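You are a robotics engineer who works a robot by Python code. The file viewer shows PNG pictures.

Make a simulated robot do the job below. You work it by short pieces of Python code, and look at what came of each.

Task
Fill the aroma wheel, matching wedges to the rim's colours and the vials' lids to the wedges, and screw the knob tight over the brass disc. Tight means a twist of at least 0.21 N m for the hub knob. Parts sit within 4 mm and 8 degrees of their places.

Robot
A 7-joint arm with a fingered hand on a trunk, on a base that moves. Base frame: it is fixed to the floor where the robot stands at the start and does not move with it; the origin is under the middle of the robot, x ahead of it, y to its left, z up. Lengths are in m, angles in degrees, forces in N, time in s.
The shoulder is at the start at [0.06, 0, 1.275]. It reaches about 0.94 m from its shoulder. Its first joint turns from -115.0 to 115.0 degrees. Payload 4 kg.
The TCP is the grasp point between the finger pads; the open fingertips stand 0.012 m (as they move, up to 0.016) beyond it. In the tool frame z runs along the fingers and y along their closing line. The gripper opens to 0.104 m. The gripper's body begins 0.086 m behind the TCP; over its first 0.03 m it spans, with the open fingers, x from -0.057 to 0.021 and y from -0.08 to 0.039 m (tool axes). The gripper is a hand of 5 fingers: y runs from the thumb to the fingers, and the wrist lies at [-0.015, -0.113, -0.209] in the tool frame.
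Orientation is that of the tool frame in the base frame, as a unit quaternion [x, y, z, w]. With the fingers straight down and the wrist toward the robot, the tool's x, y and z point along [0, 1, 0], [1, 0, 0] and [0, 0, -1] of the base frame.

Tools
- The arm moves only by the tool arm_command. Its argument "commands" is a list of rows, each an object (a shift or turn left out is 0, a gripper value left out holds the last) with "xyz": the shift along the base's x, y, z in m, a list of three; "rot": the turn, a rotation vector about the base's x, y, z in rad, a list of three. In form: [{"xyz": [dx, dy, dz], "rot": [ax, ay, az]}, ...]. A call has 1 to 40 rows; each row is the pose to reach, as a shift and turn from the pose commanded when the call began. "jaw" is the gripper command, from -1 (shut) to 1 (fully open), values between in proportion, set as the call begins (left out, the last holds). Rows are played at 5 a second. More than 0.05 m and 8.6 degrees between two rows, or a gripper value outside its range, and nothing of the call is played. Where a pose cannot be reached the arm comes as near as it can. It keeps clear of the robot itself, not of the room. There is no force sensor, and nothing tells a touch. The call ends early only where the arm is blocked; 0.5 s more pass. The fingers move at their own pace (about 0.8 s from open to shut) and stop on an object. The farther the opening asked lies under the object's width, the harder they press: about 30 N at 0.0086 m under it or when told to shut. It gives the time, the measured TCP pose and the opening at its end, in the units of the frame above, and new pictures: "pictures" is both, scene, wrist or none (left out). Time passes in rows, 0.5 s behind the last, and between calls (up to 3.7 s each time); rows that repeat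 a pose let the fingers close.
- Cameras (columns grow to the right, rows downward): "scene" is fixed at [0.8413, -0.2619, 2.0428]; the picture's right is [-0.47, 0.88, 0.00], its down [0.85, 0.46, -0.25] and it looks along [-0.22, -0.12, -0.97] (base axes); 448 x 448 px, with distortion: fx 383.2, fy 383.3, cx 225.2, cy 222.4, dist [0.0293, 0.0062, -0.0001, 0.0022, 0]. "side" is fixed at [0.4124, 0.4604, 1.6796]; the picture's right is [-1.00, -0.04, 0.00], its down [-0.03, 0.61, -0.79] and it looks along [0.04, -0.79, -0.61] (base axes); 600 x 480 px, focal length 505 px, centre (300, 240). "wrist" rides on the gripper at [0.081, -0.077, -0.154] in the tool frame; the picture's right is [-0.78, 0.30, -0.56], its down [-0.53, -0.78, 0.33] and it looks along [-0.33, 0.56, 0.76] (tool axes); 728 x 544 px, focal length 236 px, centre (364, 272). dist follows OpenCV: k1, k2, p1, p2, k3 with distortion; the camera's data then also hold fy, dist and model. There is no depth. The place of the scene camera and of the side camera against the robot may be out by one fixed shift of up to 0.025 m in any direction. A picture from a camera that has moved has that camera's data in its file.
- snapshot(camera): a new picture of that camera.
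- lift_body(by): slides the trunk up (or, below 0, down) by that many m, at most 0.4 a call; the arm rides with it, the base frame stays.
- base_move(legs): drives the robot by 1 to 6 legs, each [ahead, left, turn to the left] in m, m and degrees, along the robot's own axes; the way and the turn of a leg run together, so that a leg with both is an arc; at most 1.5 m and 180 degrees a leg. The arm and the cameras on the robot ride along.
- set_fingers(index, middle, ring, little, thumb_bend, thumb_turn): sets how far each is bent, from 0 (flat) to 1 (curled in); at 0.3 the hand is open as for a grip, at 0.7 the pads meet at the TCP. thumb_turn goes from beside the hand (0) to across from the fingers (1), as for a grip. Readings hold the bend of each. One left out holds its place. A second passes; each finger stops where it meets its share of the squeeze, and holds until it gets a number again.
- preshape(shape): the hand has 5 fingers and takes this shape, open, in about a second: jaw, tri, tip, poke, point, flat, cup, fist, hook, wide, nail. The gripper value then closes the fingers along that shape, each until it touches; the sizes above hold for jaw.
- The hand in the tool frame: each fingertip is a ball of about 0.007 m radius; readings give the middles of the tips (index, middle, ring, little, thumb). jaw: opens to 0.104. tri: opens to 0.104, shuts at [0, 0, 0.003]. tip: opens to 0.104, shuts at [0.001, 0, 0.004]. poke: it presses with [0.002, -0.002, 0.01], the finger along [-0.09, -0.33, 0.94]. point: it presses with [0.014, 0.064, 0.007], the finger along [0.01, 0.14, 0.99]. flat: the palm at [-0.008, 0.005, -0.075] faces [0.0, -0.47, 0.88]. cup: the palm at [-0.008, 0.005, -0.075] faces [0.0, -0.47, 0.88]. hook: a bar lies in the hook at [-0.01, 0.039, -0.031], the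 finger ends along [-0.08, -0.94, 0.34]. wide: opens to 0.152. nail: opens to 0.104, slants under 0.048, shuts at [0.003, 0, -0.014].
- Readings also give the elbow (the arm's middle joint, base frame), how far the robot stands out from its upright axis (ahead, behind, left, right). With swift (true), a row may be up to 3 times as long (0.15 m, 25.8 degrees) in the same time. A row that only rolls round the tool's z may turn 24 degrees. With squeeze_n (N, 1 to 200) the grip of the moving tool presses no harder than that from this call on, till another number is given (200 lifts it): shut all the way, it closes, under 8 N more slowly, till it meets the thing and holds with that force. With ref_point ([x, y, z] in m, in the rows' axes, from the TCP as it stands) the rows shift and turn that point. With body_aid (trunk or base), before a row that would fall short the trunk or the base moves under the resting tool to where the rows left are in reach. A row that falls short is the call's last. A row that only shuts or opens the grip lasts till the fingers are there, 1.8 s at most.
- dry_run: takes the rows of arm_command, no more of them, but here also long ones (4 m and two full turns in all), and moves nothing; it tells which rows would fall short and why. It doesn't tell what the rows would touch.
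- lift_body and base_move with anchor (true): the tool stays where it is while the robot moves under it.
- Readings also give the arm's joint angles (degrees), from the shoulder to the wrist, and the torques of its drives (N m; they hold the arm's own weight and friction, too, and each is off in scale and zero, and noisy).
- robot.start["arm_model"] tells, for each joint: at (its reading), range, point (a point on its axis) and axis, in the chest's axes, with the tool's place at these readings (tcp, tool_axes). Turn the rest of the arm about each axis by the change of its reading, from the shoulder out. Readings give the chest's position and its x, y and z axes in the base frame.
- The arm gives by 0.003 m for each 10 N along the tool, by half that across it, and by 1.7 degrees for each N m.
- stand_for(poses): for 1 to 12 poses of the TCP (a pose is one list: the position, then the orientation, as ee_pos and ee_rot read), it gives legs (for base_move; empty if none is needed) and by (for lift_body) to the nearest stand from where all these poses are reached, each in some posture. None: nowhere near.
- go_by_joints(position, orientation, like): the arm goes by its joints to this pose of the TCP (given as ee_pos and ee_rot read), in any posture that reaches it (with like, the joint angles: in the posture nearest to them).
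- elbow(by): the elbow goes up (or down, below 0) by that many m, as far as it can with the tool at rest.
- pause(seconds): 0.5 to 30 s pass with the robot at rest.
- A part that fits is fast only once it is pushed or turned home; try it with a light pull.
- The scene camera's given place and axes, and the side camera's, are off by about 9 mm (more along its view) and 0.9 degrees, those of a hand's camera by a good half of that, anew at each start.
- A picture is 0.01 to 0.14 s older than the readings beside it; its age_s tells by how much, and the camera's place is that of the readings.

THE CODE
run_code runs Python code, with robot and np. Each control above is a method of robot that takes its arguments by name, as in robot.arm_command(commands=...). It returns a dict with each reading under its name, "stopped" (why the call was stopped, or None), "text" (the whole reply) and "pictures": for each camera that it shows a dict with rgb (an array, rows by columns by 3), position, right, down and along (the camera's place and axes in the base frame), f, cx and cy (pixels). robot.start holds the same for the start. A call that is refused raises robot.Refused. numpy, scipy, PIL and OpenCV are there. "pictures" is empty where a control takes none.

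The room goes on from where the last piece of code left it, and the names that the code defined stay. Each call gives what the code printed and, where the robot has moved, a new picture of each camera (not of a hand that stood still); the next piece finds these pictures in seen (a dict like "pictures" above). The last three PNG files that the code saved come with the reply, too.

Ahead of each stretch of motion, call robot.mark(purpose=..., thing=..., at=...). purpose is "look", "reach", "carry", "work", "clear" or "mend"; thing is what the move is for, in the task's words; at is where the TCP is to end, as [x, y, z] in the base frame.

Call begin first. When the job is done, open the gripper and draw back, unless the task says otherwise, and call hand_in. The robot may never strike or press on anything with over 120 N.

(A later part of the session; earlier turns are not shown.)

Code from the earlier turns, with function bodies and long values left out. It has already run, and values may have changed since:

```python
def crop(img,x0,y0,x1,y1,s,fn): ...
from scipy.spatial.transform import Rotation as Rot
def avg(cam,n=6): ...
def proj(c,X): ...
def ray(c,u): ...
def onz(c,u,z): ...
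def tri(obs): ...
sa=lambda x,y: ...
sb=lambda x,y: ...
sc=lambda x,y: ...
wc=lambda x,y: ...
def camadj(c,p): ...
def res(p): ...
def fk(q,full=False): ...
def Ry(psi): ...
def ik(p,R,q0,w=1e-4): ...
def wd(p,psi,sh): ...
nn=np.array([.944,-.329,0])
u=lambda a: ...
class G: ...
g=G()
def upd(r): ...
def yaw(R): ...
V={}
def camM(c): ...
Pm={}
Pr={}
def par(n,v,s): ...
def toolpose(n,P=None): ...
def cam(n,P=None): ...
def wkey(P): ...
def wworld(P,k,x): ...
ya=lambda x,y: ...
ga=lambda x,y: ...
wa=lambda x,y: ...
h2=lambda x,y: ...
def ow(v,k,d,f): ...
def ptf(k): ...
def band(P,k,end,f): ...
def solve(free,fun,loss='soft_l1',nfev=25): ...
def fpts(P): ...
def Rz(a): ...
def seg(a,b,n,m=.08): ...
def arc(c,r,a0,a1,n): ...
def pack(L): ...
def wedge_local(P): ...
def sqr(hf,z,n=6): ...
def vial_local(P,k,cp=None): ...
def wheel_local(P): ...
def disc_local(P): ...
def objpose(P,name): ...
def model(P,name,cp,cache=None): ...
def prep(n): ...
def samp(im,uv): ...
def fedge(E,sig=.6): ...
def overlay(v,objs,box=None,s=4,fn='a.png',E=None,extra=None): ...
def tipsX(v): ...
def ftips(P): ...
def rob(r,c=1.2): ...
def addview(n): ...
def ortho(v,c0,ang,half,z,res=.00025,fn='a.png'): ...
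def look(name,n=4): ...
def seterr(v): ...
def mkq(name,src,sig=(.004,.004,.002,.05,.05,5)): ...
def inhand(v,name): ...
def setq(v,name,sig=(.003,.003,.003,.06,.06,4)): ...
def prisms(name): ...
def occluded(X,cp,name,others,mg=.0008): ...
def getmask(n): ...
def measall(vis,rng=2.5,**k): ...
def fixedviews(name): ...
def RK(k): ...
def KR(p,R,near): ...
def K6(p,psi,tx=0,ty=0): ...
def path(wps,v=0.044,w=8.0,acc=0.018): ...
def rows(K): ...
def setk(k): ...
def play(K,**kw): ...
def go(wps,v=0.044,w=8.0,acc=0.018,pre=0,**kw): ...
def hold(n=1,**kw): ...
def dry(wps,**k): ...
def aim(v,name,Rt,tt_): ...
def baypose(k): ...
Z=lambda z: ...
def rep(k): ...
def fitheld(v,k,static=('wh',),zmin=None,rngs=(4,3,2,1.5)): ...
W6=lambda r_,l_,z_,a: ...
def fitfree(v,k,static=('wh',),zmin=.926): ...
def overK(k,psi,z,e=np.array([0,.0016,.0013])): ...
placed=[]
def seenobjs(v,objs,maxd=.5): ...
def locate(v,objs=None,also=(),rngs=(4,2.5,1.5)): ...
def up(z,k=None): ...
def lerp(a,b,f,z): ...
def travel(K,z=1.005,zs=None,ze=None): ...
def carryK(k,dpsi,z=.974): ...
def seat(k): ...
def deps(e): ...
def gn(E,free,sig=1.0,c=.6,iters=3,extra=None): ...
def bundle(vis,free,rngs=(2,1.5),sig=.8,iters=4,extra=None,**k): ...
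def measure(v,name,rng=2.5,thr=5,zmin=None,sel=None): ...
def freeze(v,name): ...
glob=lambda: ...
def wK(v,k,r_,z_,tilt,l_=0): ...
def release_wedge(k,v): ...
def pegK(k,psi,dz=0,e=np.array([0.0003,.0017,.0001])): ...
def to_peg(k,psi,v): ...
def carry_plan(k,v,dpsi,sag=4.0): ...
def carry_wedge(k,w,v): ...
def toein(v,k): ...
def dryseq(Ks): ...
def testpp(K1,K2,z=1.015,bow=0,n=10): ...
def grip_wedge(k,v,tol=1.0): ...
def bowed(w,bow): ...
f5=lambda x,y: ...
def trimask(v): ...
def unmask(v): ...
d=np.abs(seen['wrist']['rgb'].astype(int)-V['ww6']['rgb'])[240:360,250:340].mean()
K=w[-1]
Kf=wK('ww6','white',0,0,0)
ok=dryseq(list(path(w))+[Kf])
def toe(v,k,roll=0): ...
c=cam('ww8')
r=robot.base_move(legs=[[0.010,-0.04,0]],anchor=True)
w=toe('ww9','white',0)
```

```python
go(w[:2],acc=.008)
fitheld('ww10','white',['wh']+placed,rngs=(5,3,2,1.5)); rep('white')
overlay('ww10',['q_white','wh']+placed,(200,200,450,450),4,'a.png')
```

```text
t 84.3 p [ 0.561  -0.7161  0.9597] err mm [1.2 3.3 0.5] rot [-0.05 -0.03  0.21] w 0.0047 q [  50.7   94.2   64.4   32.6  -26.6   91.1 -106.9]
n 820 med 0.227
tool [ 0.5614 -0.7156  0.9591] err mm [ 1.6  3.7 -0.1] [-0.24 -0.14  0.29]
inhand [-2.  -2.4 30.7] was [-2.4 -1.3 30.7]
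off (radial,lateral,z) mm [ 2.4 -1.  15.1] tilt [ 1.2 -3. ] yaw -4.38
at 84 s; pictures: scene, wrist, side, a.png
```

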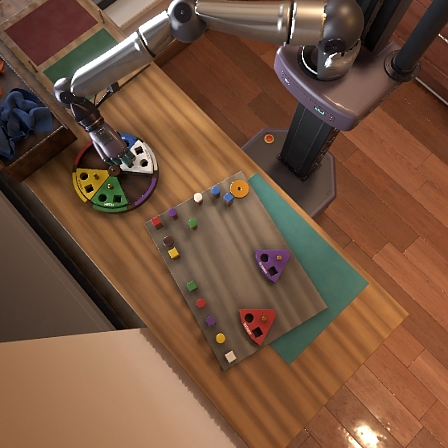

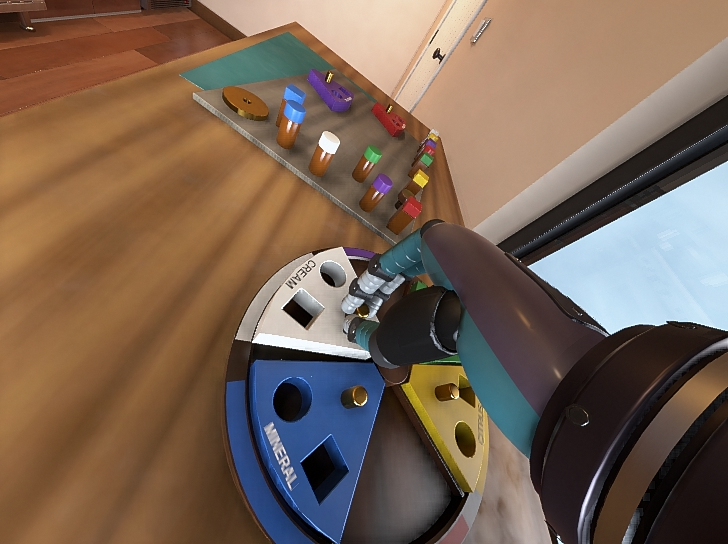

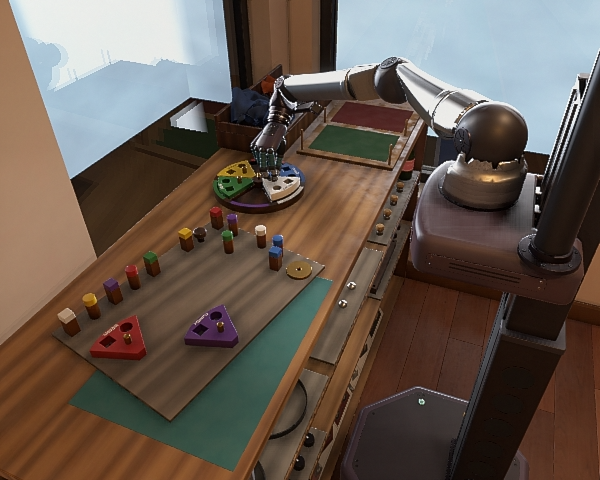

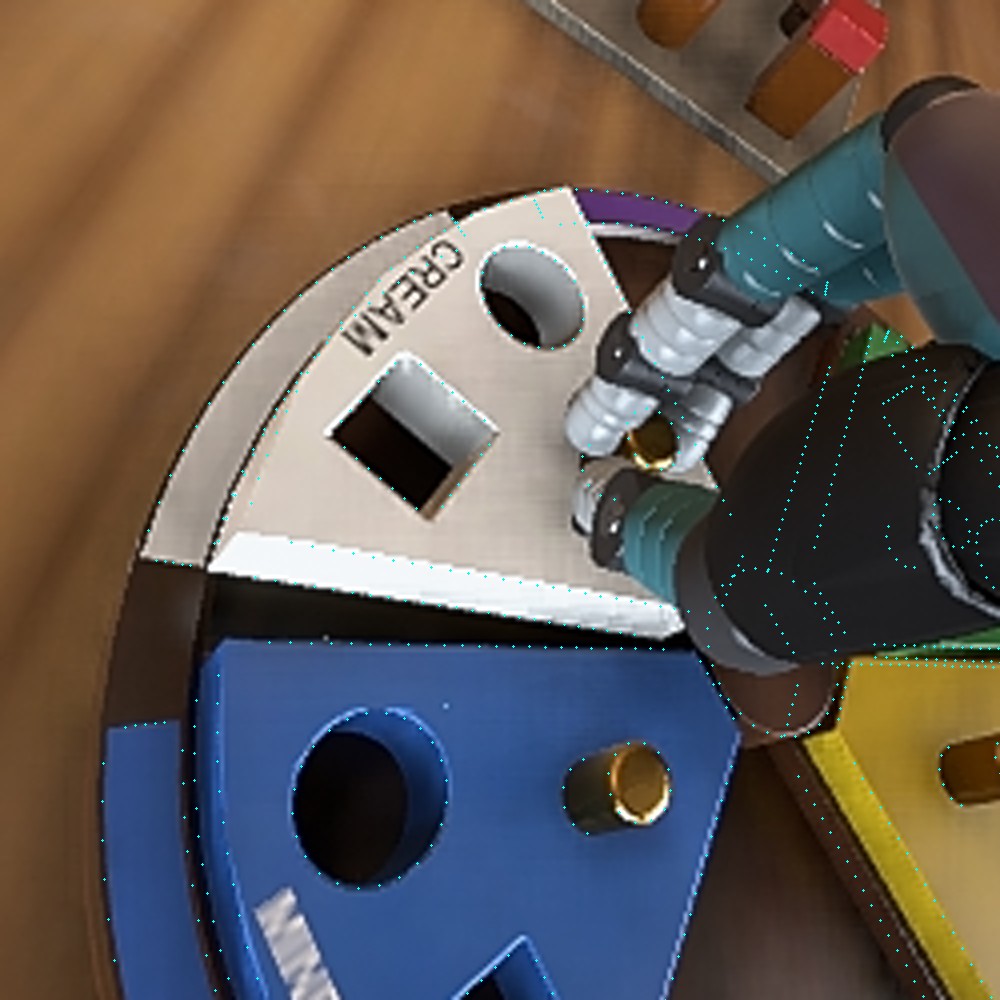

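```python
go([wK('ww10','white',2.4,15,-4),wK('ww10','white',2.4,12.3,-4)],acc=.004,v=.008,w=2.5)
fitheld('ww11','white',['wh']+placed,rngs=(5,3,2,1.5)); rep('white'); print(g.r['fingertips'])
overlay('ww11',['q_white','wh']+placed,(200,200,450,450),4,'a.png')
```

```text
t 85.7 p [ 0.5581 -0.7179  0.9582] err mm [-1.4  3.2  1.9] rot [-0.01  0.28  0.08] w 0.0042 q [  45.7   96.7   64.3   22.2  -26.6   99.2 -111.6]
n 816 med 0.271
tool [ 0.5601 -0.7171  0.957 ] err mm [0.7 4.  0.7] [-0.14  0.19  0.18]
inhand [-1.4 -3.1 30.2] was [-2.  -2.4 30.7]
off (radial,lateral,z) mm [ 3.8  1.3 13.5] tilt [ 1.  -4.6] yaw -2.99
[[0.0084, 0.0058, 0.0024], [-0.0087, 0.0094, 0.0041], [-0.0245, -0.0046, -0.0652], [-0.0369, -0.0059, -0.0699], [0.0015, -0.0082, 0.0014]]
at 86 s; pictures: scene, wrist, side, a.png
```

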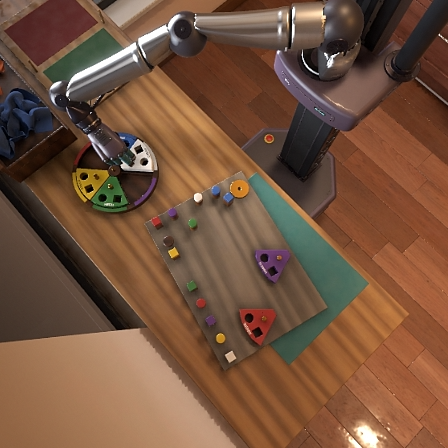

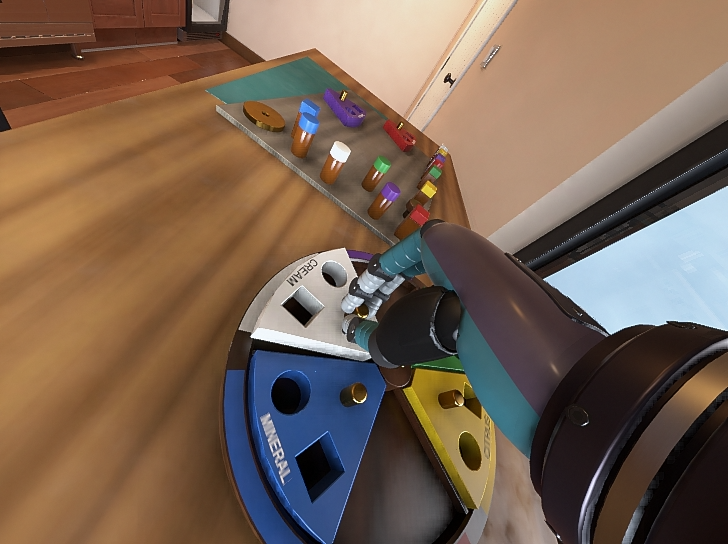

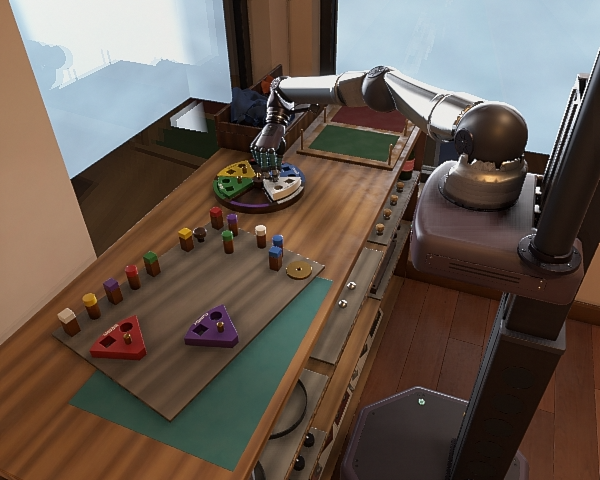

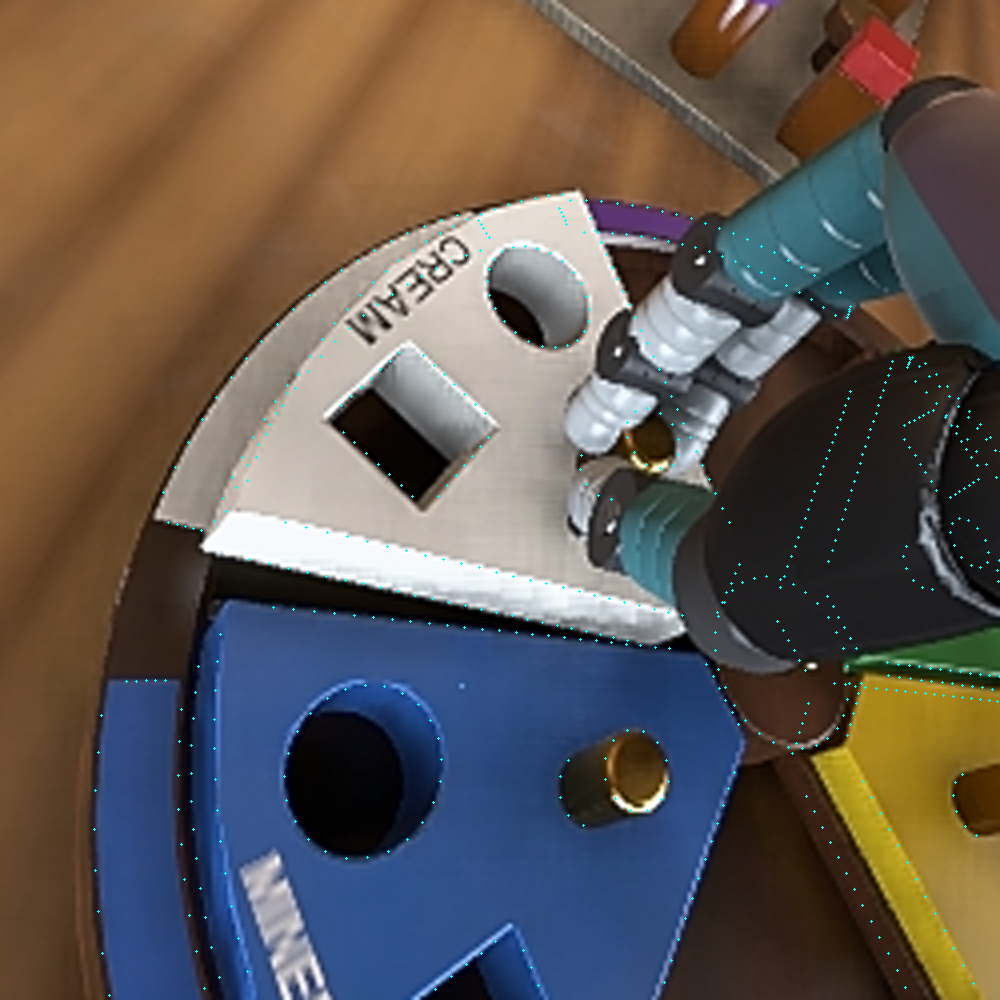

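```python
v='ww11';k='white'
w=[wK(v,k,5,13.5,-5.3),wK(v,k,5,7.0,-5.3),wK(v,k,-.2,6.6,-4.6)]
if dryseq(w): go(w,acc=.004,v=.008,w=2.5)
fitheld('ww12','white',['wh']+placed,rngs=(5,3,2,1.5),zmin=.925); rep('white'); print(g.r['fingertips'])
overlay('ww12',['q_white','wh']+placed,(200,200,450,450),4,'a.png')
```

```text
every row is in reach
t 87.3 p [ 0.5635 -0.7206  0.9551] err mm [0.2 2.3 5.7] rot [ 0.28 -0.31 -0.02] w 0.0001 q [  36.9  100.9   64.4    3.7  -26.1  109.3 -118.3]
n 550 med 0.378
tool [ 0.5644 -0.719   0.9548] err mm [1.1 3.9 5.4] [ 0.12 -0.27 -0.  ]
inhand [-3.1 -1.6 31.6] was [-1.4 -3.1 30.2]
off (radial,lateral,z) mm [-1.7 -2.6 10.1] tilt [ 0.4 -2.1] yaw 0.8
[[0.0088, 0.0047, 0.0044], [-0.0085, -0.0047, -0.0004], [-0.0252, -0.0066, -0.0619], [-0.0354, -0.0071, -0.0674], [0.002, -0.0012, 0.0016]]
at 87 s; pictures: scene, wrist, side, a.png
```

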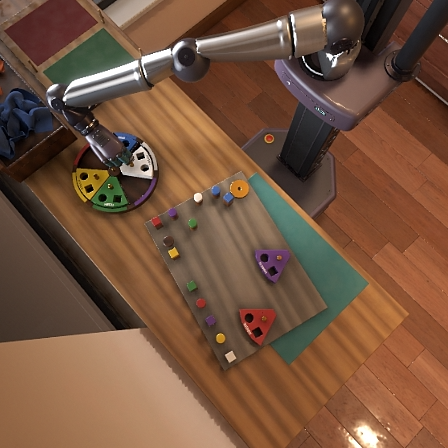

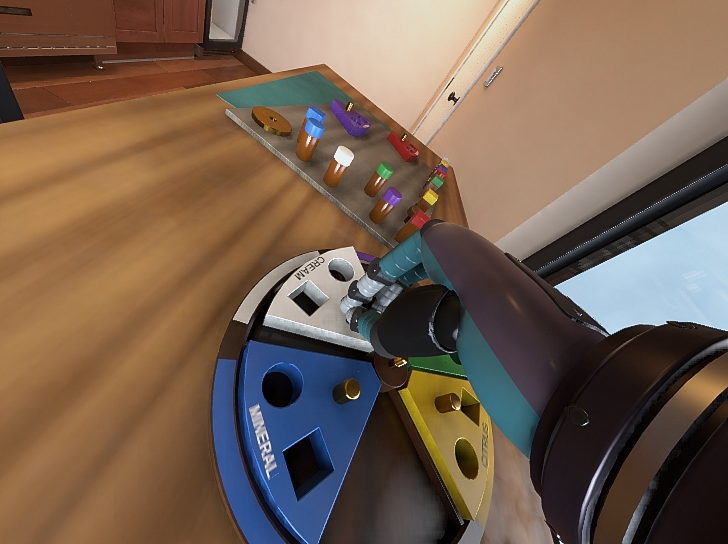

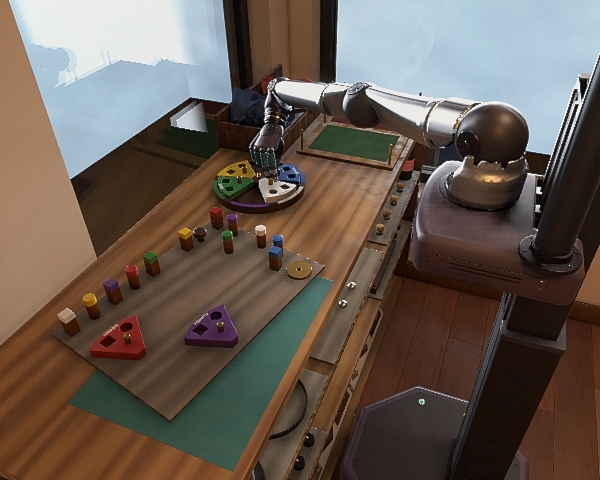

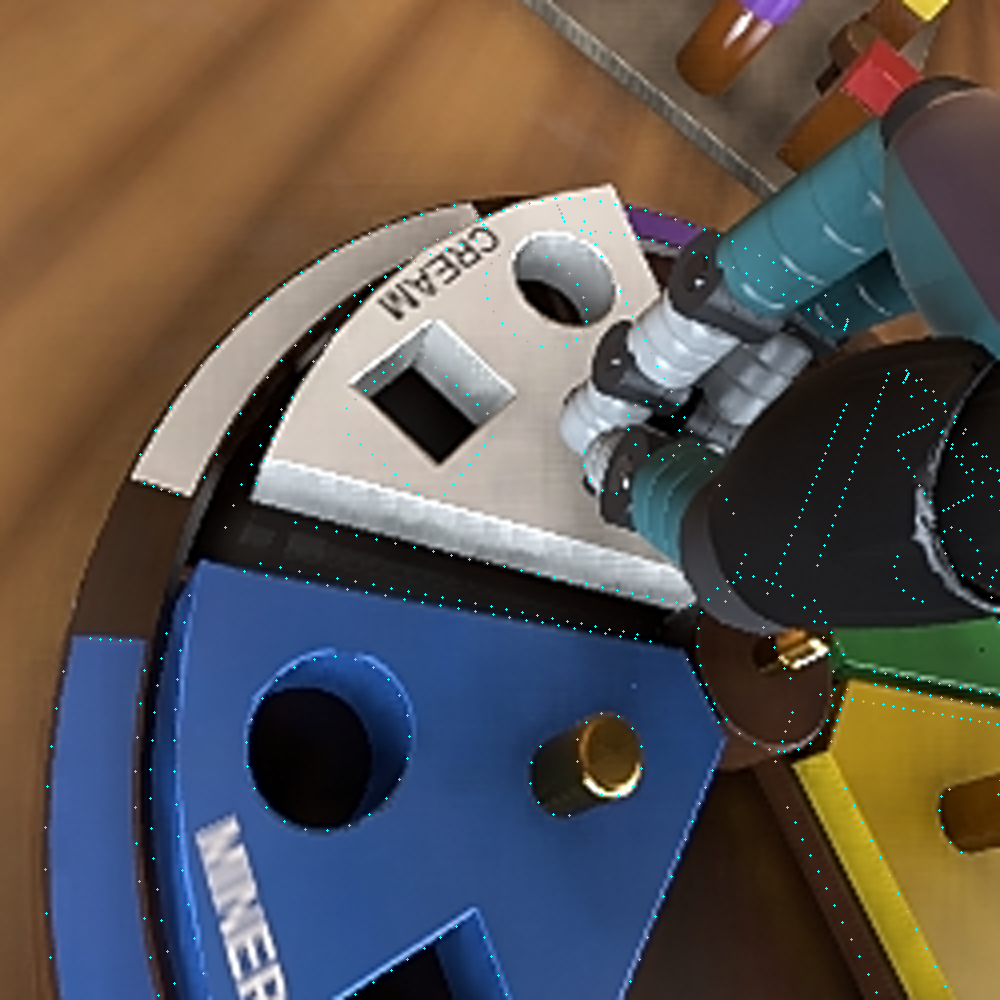

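```python
f4=lambda x,y:(200+x/4,200+y/4)
def pnp(v,name,d,f):
    def fx(P):
        R,t=objpose(P,name); K=wkey(P); c=cam(v,P); return np.concatenate([proj(c,R@K[a]+t)[0]-f(*b) for a,b in d.items()])
    Pr[name]=(Pm[name].copy(),np.array([.02,.02,.02,.3,.3,20])); solve([name],fx,loss='linear'); print(fx(Pm).round(1))
Pm['v_ww12'][:]=0; bundle({'ww12':['wh']+placed},['v_ww12'],(4,2,1.5))
pnp('ww12','q_white',dict(ol=(269,460),sol=(352,384),sor=(436,320),sir=(517,392),sil=(440,464),rh=(566,279),**{'or':(612,185)}),f4); rep('white')
bundle({'ww12':['q_white'],'Dww12':['q_white'],'Sww12':['q_white']},['q_white'],(2,1.5)); rep('white'); seterr('ww12')
R,t=objpose(Pm,'q_white'); p,Rt_=toolpose('ww12'); print('peg base/top in tool',Rt_.T@(t+R@[0,0,.0193]-p),Rt_.T@(t+R@[0,0,.036]-p),g.r['joint torques'],g.log[-2]['joint torques'])
K_=wkey(Pm); print({a:((R@(K_[a]-[0,0,.0193])+t)[2]-Pm['zf'][0]).round(4) for a in('ol','or','il','ir')})
overlay('ww12',['q_white'],(240,220,440,400),6,'a.png',extra=tipsX('ww12'))
overlay('Dww12',['q_white'],(220,130,320,220),11,'b.png'); overlay('Sww12',['q_white'],(80,115,180,205),11,'c.png')
```

```text
n 383 med 0.329
[-0.4 -0.1  0.5  0.  -0.2  0.  -0.2  0.2  0.3 -0.   0.  -0.3 -0.   0.1]
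off (radial,lateral,z) mm [ -3.4 -15.4   8.4] tilt [-6.2  5.5] yaw -5.2
n 472 med 0.227
off (radial,lateral,z) mm [ -3.1 -14.    8.5] tilt [-5.3  4. ] yaw -5.44
tool [ 0.5645 -0.719   0.9546] err mm [1.2 3.9 5.3] [ 0.11 -0.31 -0.01]
peg base/top in tool [-0.004   0.0112  0.0161] [-0.0007  0.0136 -0.0001] [-3.31, -19.58, 0.52, -2.25, 0.3, -0.47, -0.39] [-2.07, -25.0, 3.27, -3.26, 1.02, 0.75, -0.23]
{'ol': np.float64(0.0004), 'or': np.float64(0.0113), 'il': np.float64(0.0098), 'ir': np.float64(0.0116)}
at 87 s; pictures: a.png, b.png, c.png
```

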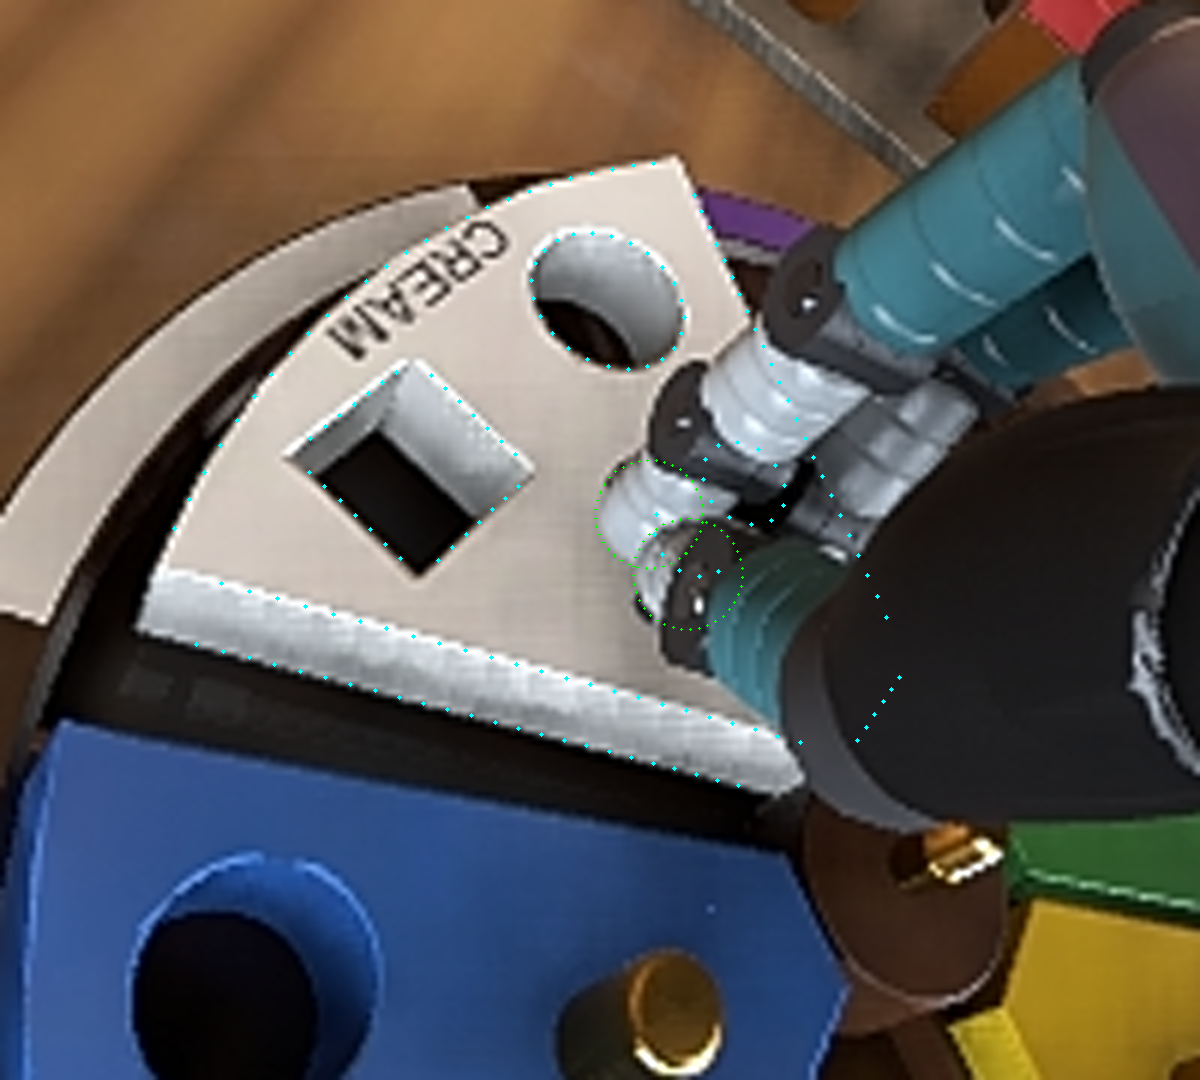

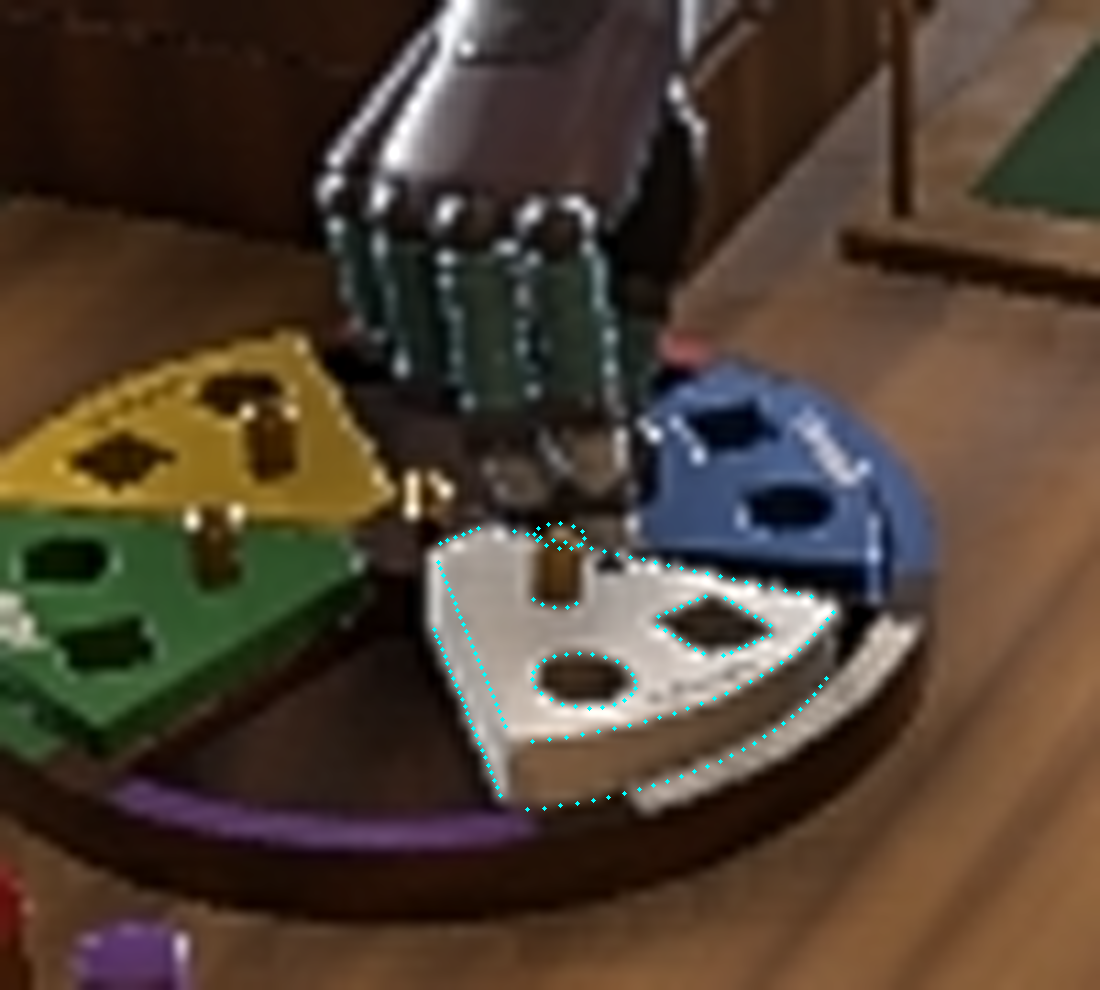

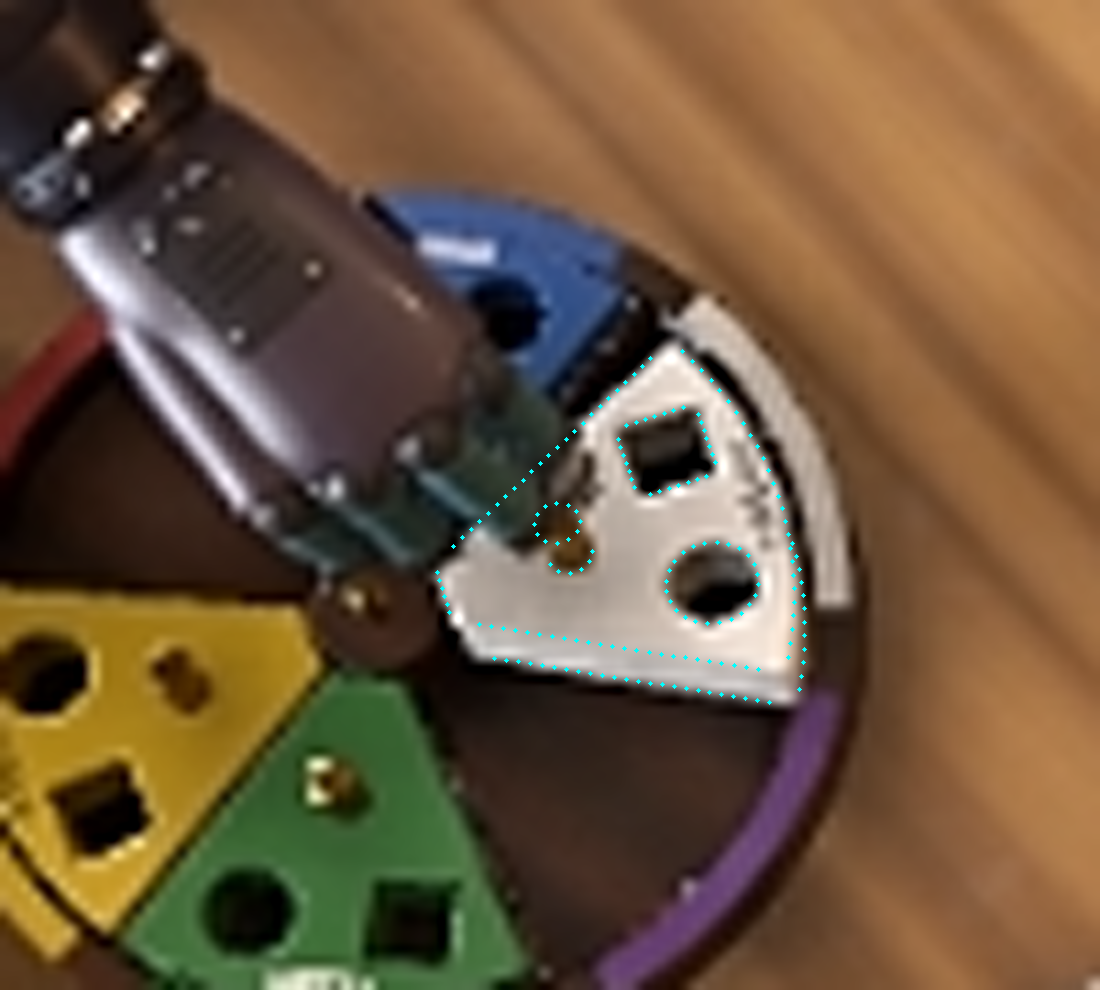

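```python
robot.mark(purpose="mend",thing="white wedge",at=[.577,-.708,.953])
k1=g.k+Z(.028); k1[3]-=4; k1[4:]*=.8; k2=K6([.575,-.705,1.005],20)
w=[g.k+Z(.012),k1,k2]
if dry(w): go(w,acc=.012)
r=robot.preshape(shape='tip'); upd(r); print(r['fingertips'])
fitfree('ww13','white',['wh']+placed,zmin=0); rep('white')
overlay('ww13',['q_white','wh']+placed,(150,200,480,520),3,'a.png')
```

```text
every row is in reach

t 90.2 p [ 0.5757 -0.7012  1.006 ] err mm [0.7 3.8 1. ] rot [0.13 0.19 0.2 ] w 0.0001 q [ 65.7  73.7  56.8  77.8 -27.7  38.3 -62.2]
[[0.0019, 0.056, 0.003], [-0.0092, -0.0047, -0.0452], [-0.025, -0.0069, -0.0572], [-0.0355, -0.0085, -0.0638], [0.0, -0.0543, 0.0026]]
n 852 med 0.208
tool [ 0.5756 -0.7015  1.0049] err mm [ 0.6  3.5 -0.1] [0.06 0.04 0.09]
off (radial,lateral,z) mm [ -4.  -15.2   8.8] tilt [-5.8  3.8] yaw -4.55
at 93 s; pictures: scene, wrist, side, a.png
```

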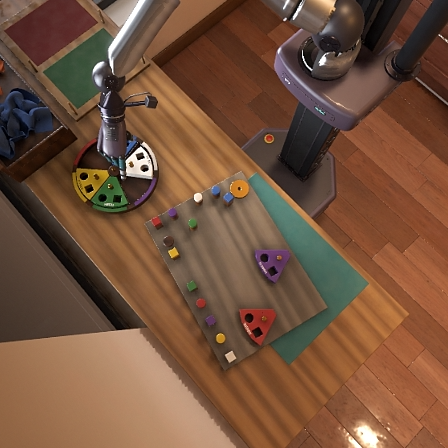

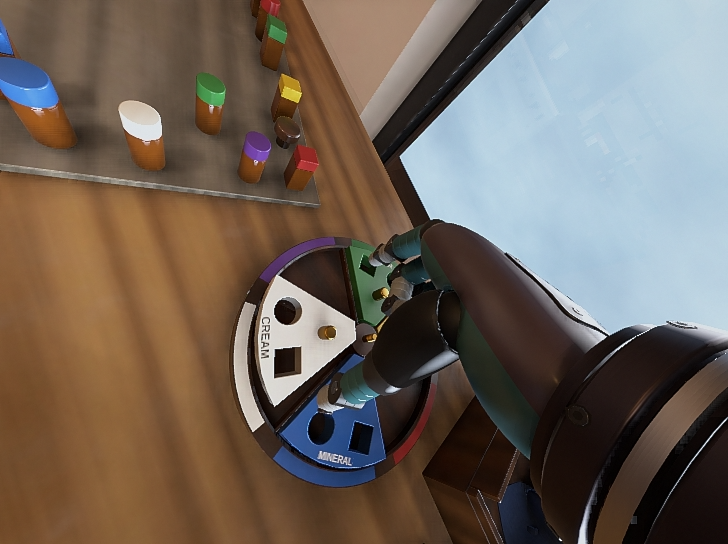

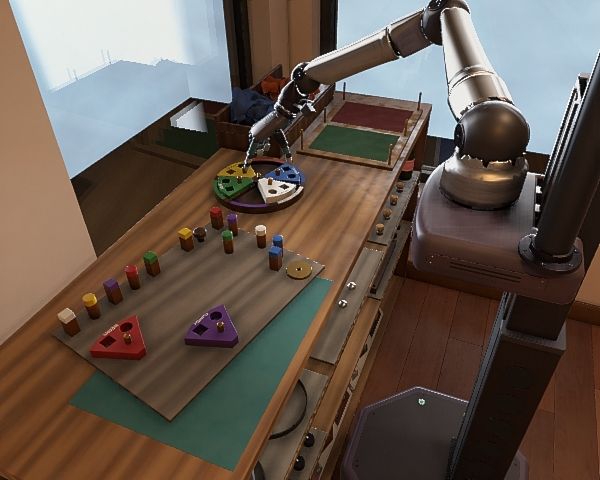

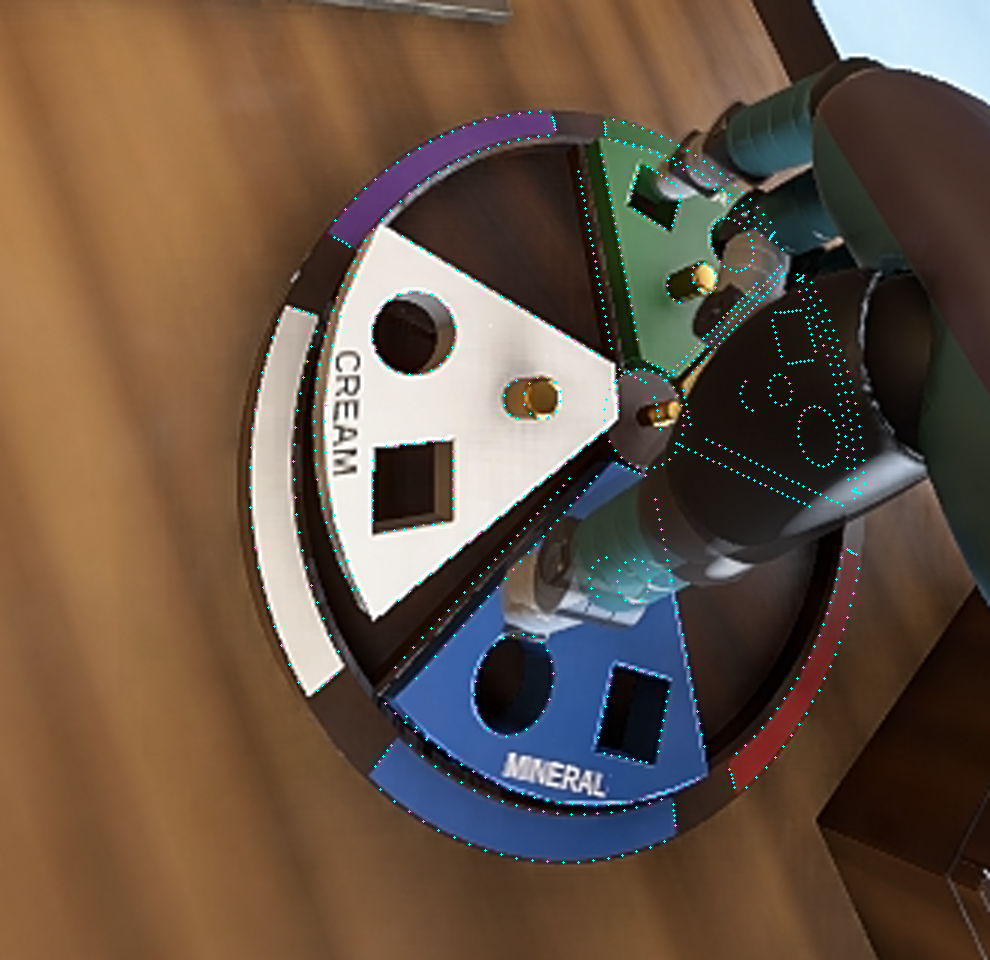

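```python
Rw,t=objpose(Pm,'q_white'); Rg=Rw@Ry(180); pg=t+Rw@[0,0,.0323]-Rg@[.0006,-.001,0]
K=KR(pg-np.array([.0003,.003,.0003]),Rg,-40); print(K)
K1=K.copy(); K1[:3]+=Rw@[0,0,.028]
w=[K1,K]
if dry(w): go(w,jaw=-.45,acc=.012)
fitfree('ww14','white',['wh']+placed,zmin=0); rep('white'); Rw,t=objpose(Pm,'q_white'); p,R=toolpose('ww14'); g.off=R.T@(t+Rw@[0,0,.0323]-p)*1e3; print(g.off)
overlay('ww14',['q_white'],(240,220,440,420),5,'a.png',extra=tipsX('ww14'))
```

```text
[  0.5714  -0.7105   0.9539 -40.8176   2.4317  -6.5301]
every row is in reach

t 97.8 p [ 0.5724 -0.7064  0.9558] err mm [1.  4.1 1.9] rot [0.27 0.07 0.11] w 0.0307 q [ 41.5  58.4  17.3  96.6  -0.2 -12.1 -13.2]
n 931 med 0.229
tool [ 0.5713 -0.7071  0.955 ] err mm [-0.2  3.4  1.1] [0.19 0.09 0.18]
off (radial,lateral,z) mm [ -3.8 -15.6   8.9] tilt [-6.1  3.4] yaw -4.52
[ 0.7919 -0.3363  0.7294]
at 98 s; pictures: scene, wrist, side, a.png
```

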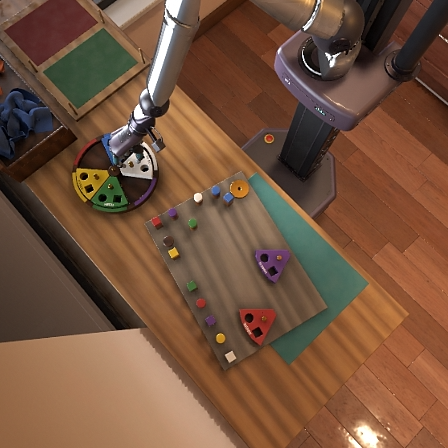

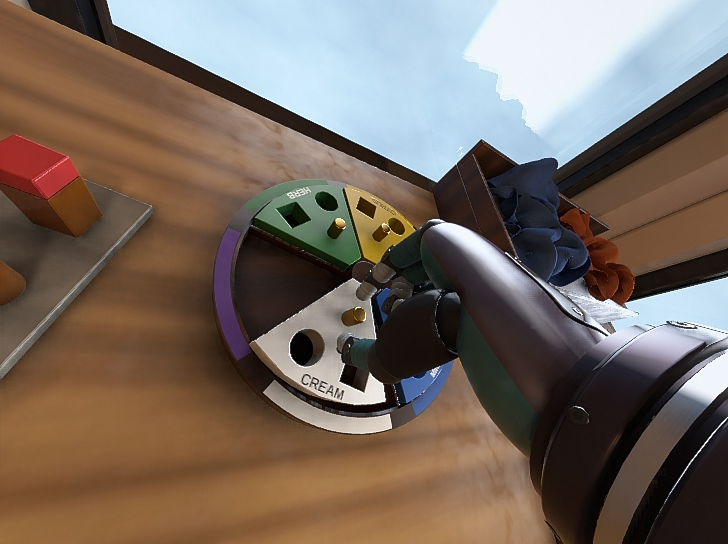

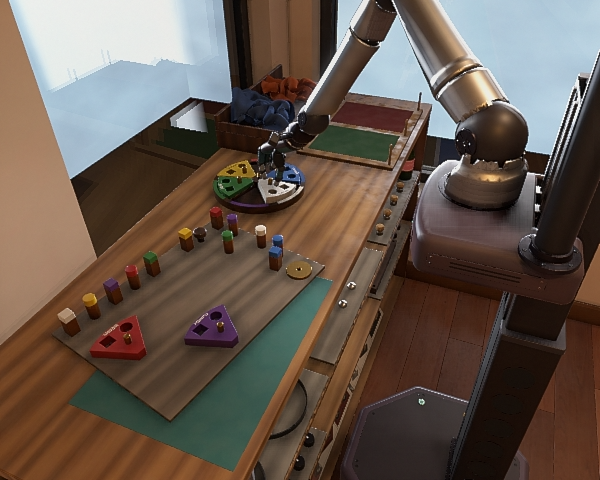

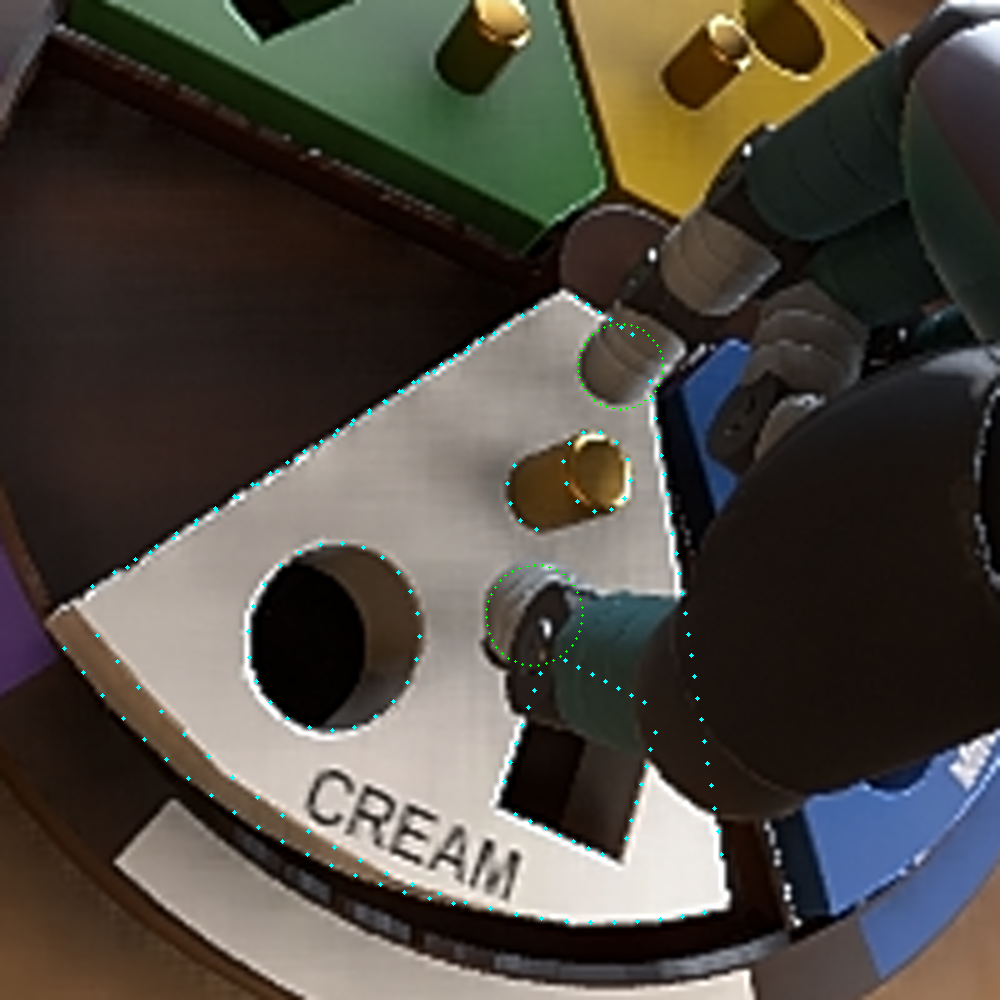

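```python
r=hold(1,jaw=-1,squeeze_n=15); print(r['fingertips'][0],r['fingertips'][4]); inhand('ww14','q_white')
fitheld('ww15','white',['wh']+placed); rep('white')
assert .005<r['gripper_width']<.014
w=[wK('ww15','white',-.5,18,-3,l_=-13),wK('ww15','white',4,19,-7.5)]; w[0][3]=(g.cpsi*2+w[1][3])/3
if dry(w): go(w,acc=.008,v=.02,w=5)
fitheld('ww16','white',['wh']+placed,rngs=(6,4,3,2,1.5)); rep('white')
overlay('ww16',['q_white','wh']+placed,(200,160,450,450),4,'a.png')
```

```text
t 99.6 p [ 0.5725 -0.7064  0.9556] err mm [1.1 4.1 1.7] rot [0.27 0.07 0.11] w 0.009 q [ 41.5  58.4  17.3  96.6  -0.2 -12.1 -13.2]
[0.0002, 0.0093, 0.0043] [-0.0006, -0.013, 0.0023]
n 928 med 0.216
tool [ 0.5714 -0.7071  0.9547] err mm [-0.   3.4  0.8] [0.17 0.07 0.17]
inhand [ 0.5 -1.3 32. ] was [ 0.9 -0.5 33. ]
off (radial,lateral,z) mm [ -3.  -15.3   9.5] tilt [-6.1  3.8] yaw -5.13
every row is in reach

t 101.5 p [ 0.5646 -0.7153  0.9646] err mm [0.6 4.3 1.5] rot [ 0.16  0.15 -0.19] w 0.0017 q [ 32.1  56.    6.9  88.8   3.4   6.6 -16.1]
n 771 med 0.219
tool [ 0.5646 -0.7166  0.9646] err mm [0.6 3.  1.5] [ 0.12  0.1  -0.09]
inhand [ 3.9 -2.8 33.7] was [ 0.5 -1.3 32. ]
off (radial,lateral,z) mm [ 4.9 -3.4 18.2] tilt [ -1.  -14.3] yaw 1.97
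at 101 s; pictures: scene, wrist, side, a.png
```

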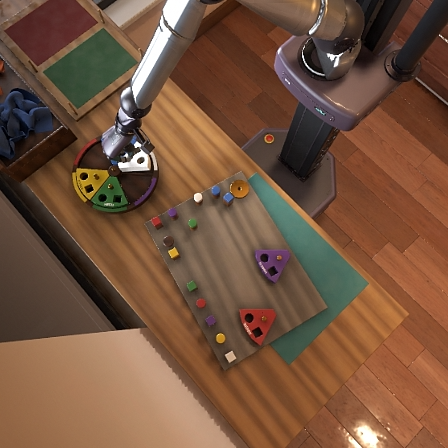

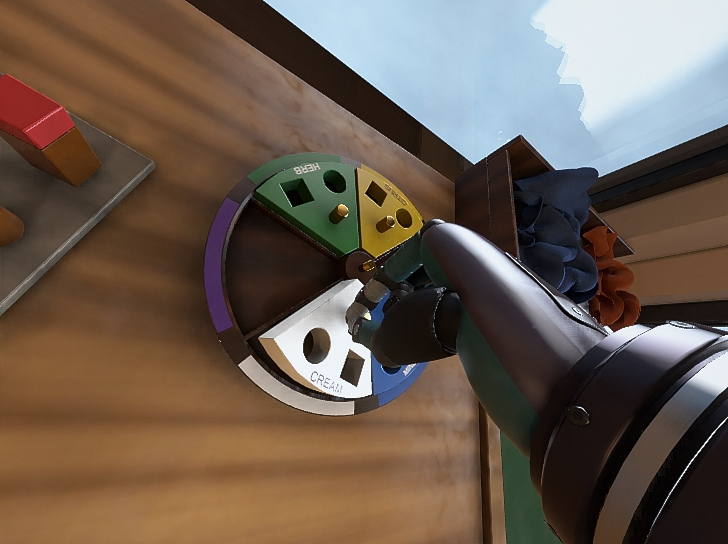

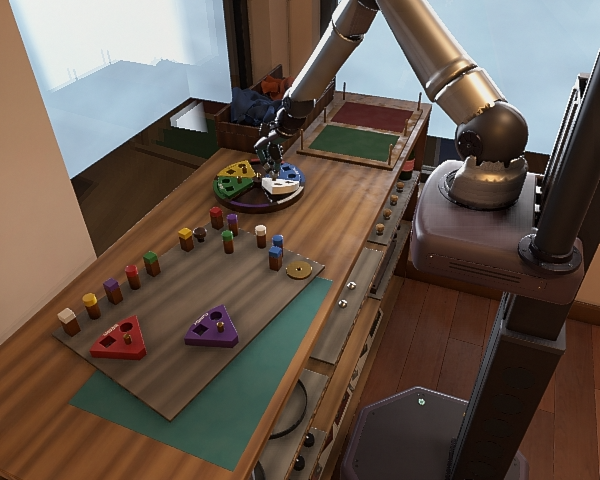

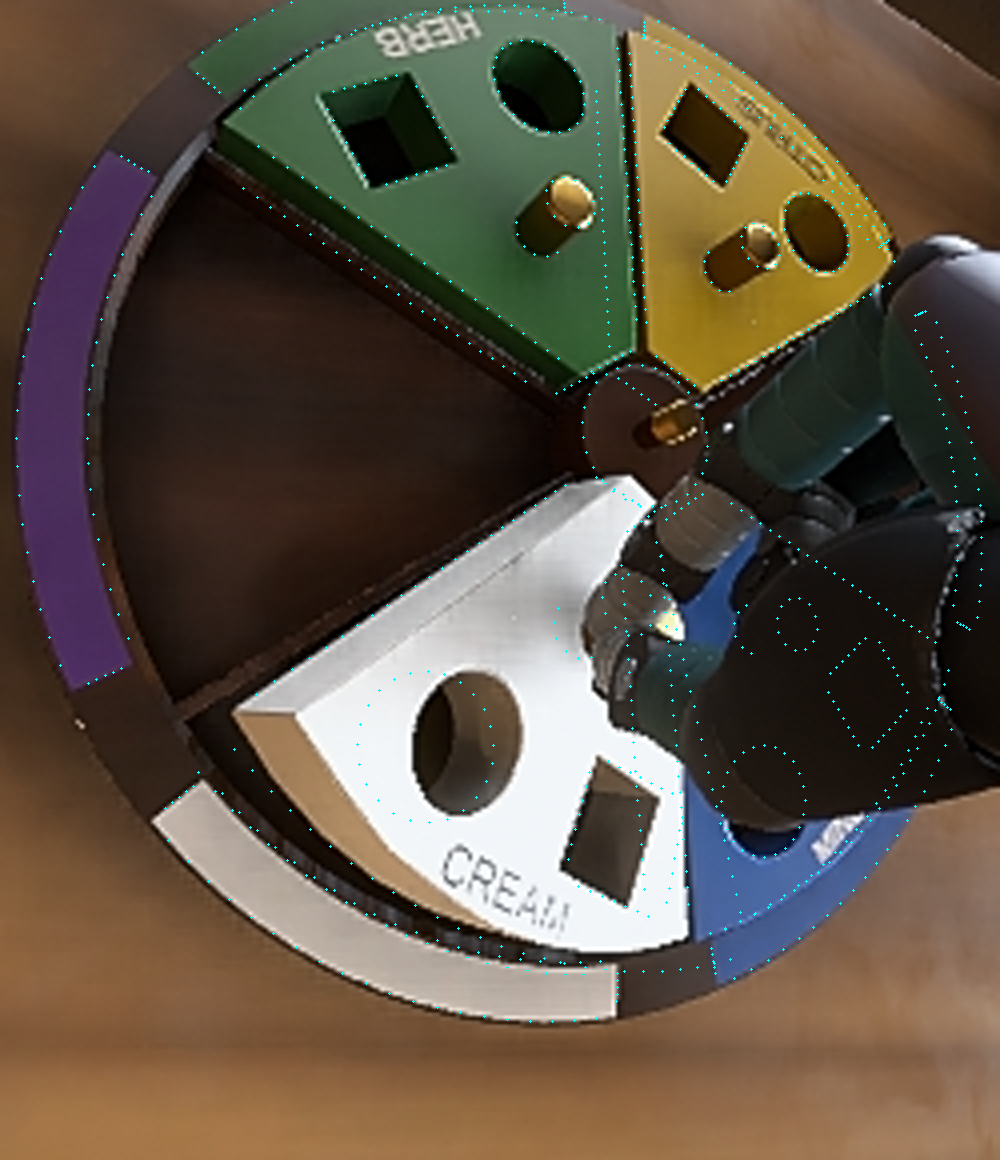

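```python
print(g.r['fingertips'],g.r['joint torques'])
f4=lambda x,y:(200+x/4,160+y/4)
Pm['q_white'][:]=[*baypose('white')[1]+[0,0,.006],0,0,144]
pnp('ww16','q_white',dict(ol=(691,940),sol=(629,906),sor=(561,866),sir=(598,757),sil=(658,797),rh=(468,742),ir=(628,476),**{'or':(296,714)}),f4); rep('white')
bundle({'ww16':['q_white'],'Dww16':['q_white'],'Sww16':['q_white']},['q_white'],(2,1.5)); rep('white')
def corners(k):
    R,t=objpose(Pm,'q_'+k); K_=wkey(Pm); Rt,tt_=baypose(k); print({a:(Rt.T@(R@(K_[a]-[0,0,.0193])+t-tt_)*1e3-(K_[a]-[0,0,.0193])*1e3).round(1) for a in('ol','or','il','ir')})
corners('white'); R,t=objpose(Pm,'q_white'); p,Rt_=toolpose('ww16'); print('peg base/top in tool',Rt_.T@(t+R@[0,0,.0193]-p),Rt_.T@(t+R@[0,0,.036]-p))
overlay('ww16',['q_white'],(240,240,420,420),6,'a.png',extra=tipsX('ww16'))
overlay('Dww16',['q_white'],(220,130,320,220),11,'b.png'); overlay('Sww16',['q_white'],(80,115,180,205),11,'c.png')
```

```text
[[0.002, 0.001, 0.0012], [-0.0088, -0.0041, -0.0504], [-0.0252, -0.0071, -0.0597], [-0.0369, -0.0098, -0.0643], [-0.0027, -0.0067, 0.0013]] [-0.57, -20.6, 0.77, -5.9, 0.05, -0.59, -0.29]
[-0.4 -1.   0.1  0.5 -0.4  0.7 -0.1 -0.6  0.9  0.4  0.2 -0.3 -0.2  0.3 -0.1 -0.1]
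off (radial,lateral,z) mm [-1.5  0.2 10. ] tilt [-16.7  -7.1] yaw -0.53
n 498 med 0.245
off (radial,lateral,z) mm [-1.4 -0.9 11.6] tilt [-17.9  -6.6] yaw -0.48
{'ol': array([-0.2, -3.1, -0.2]), 'or': array([-3.1,  2.3, 33.7]), 'il': array([-0.9, -1.7,  4.7]), 'ir': array([-1.4, -0.8, 10.4])}
peg base/top in tool [-0.0047  0.0039  0.021 ] [-0.0099  0.0037  0.0052]
at 101 s; pictures: a.png, b.png, c.png
```

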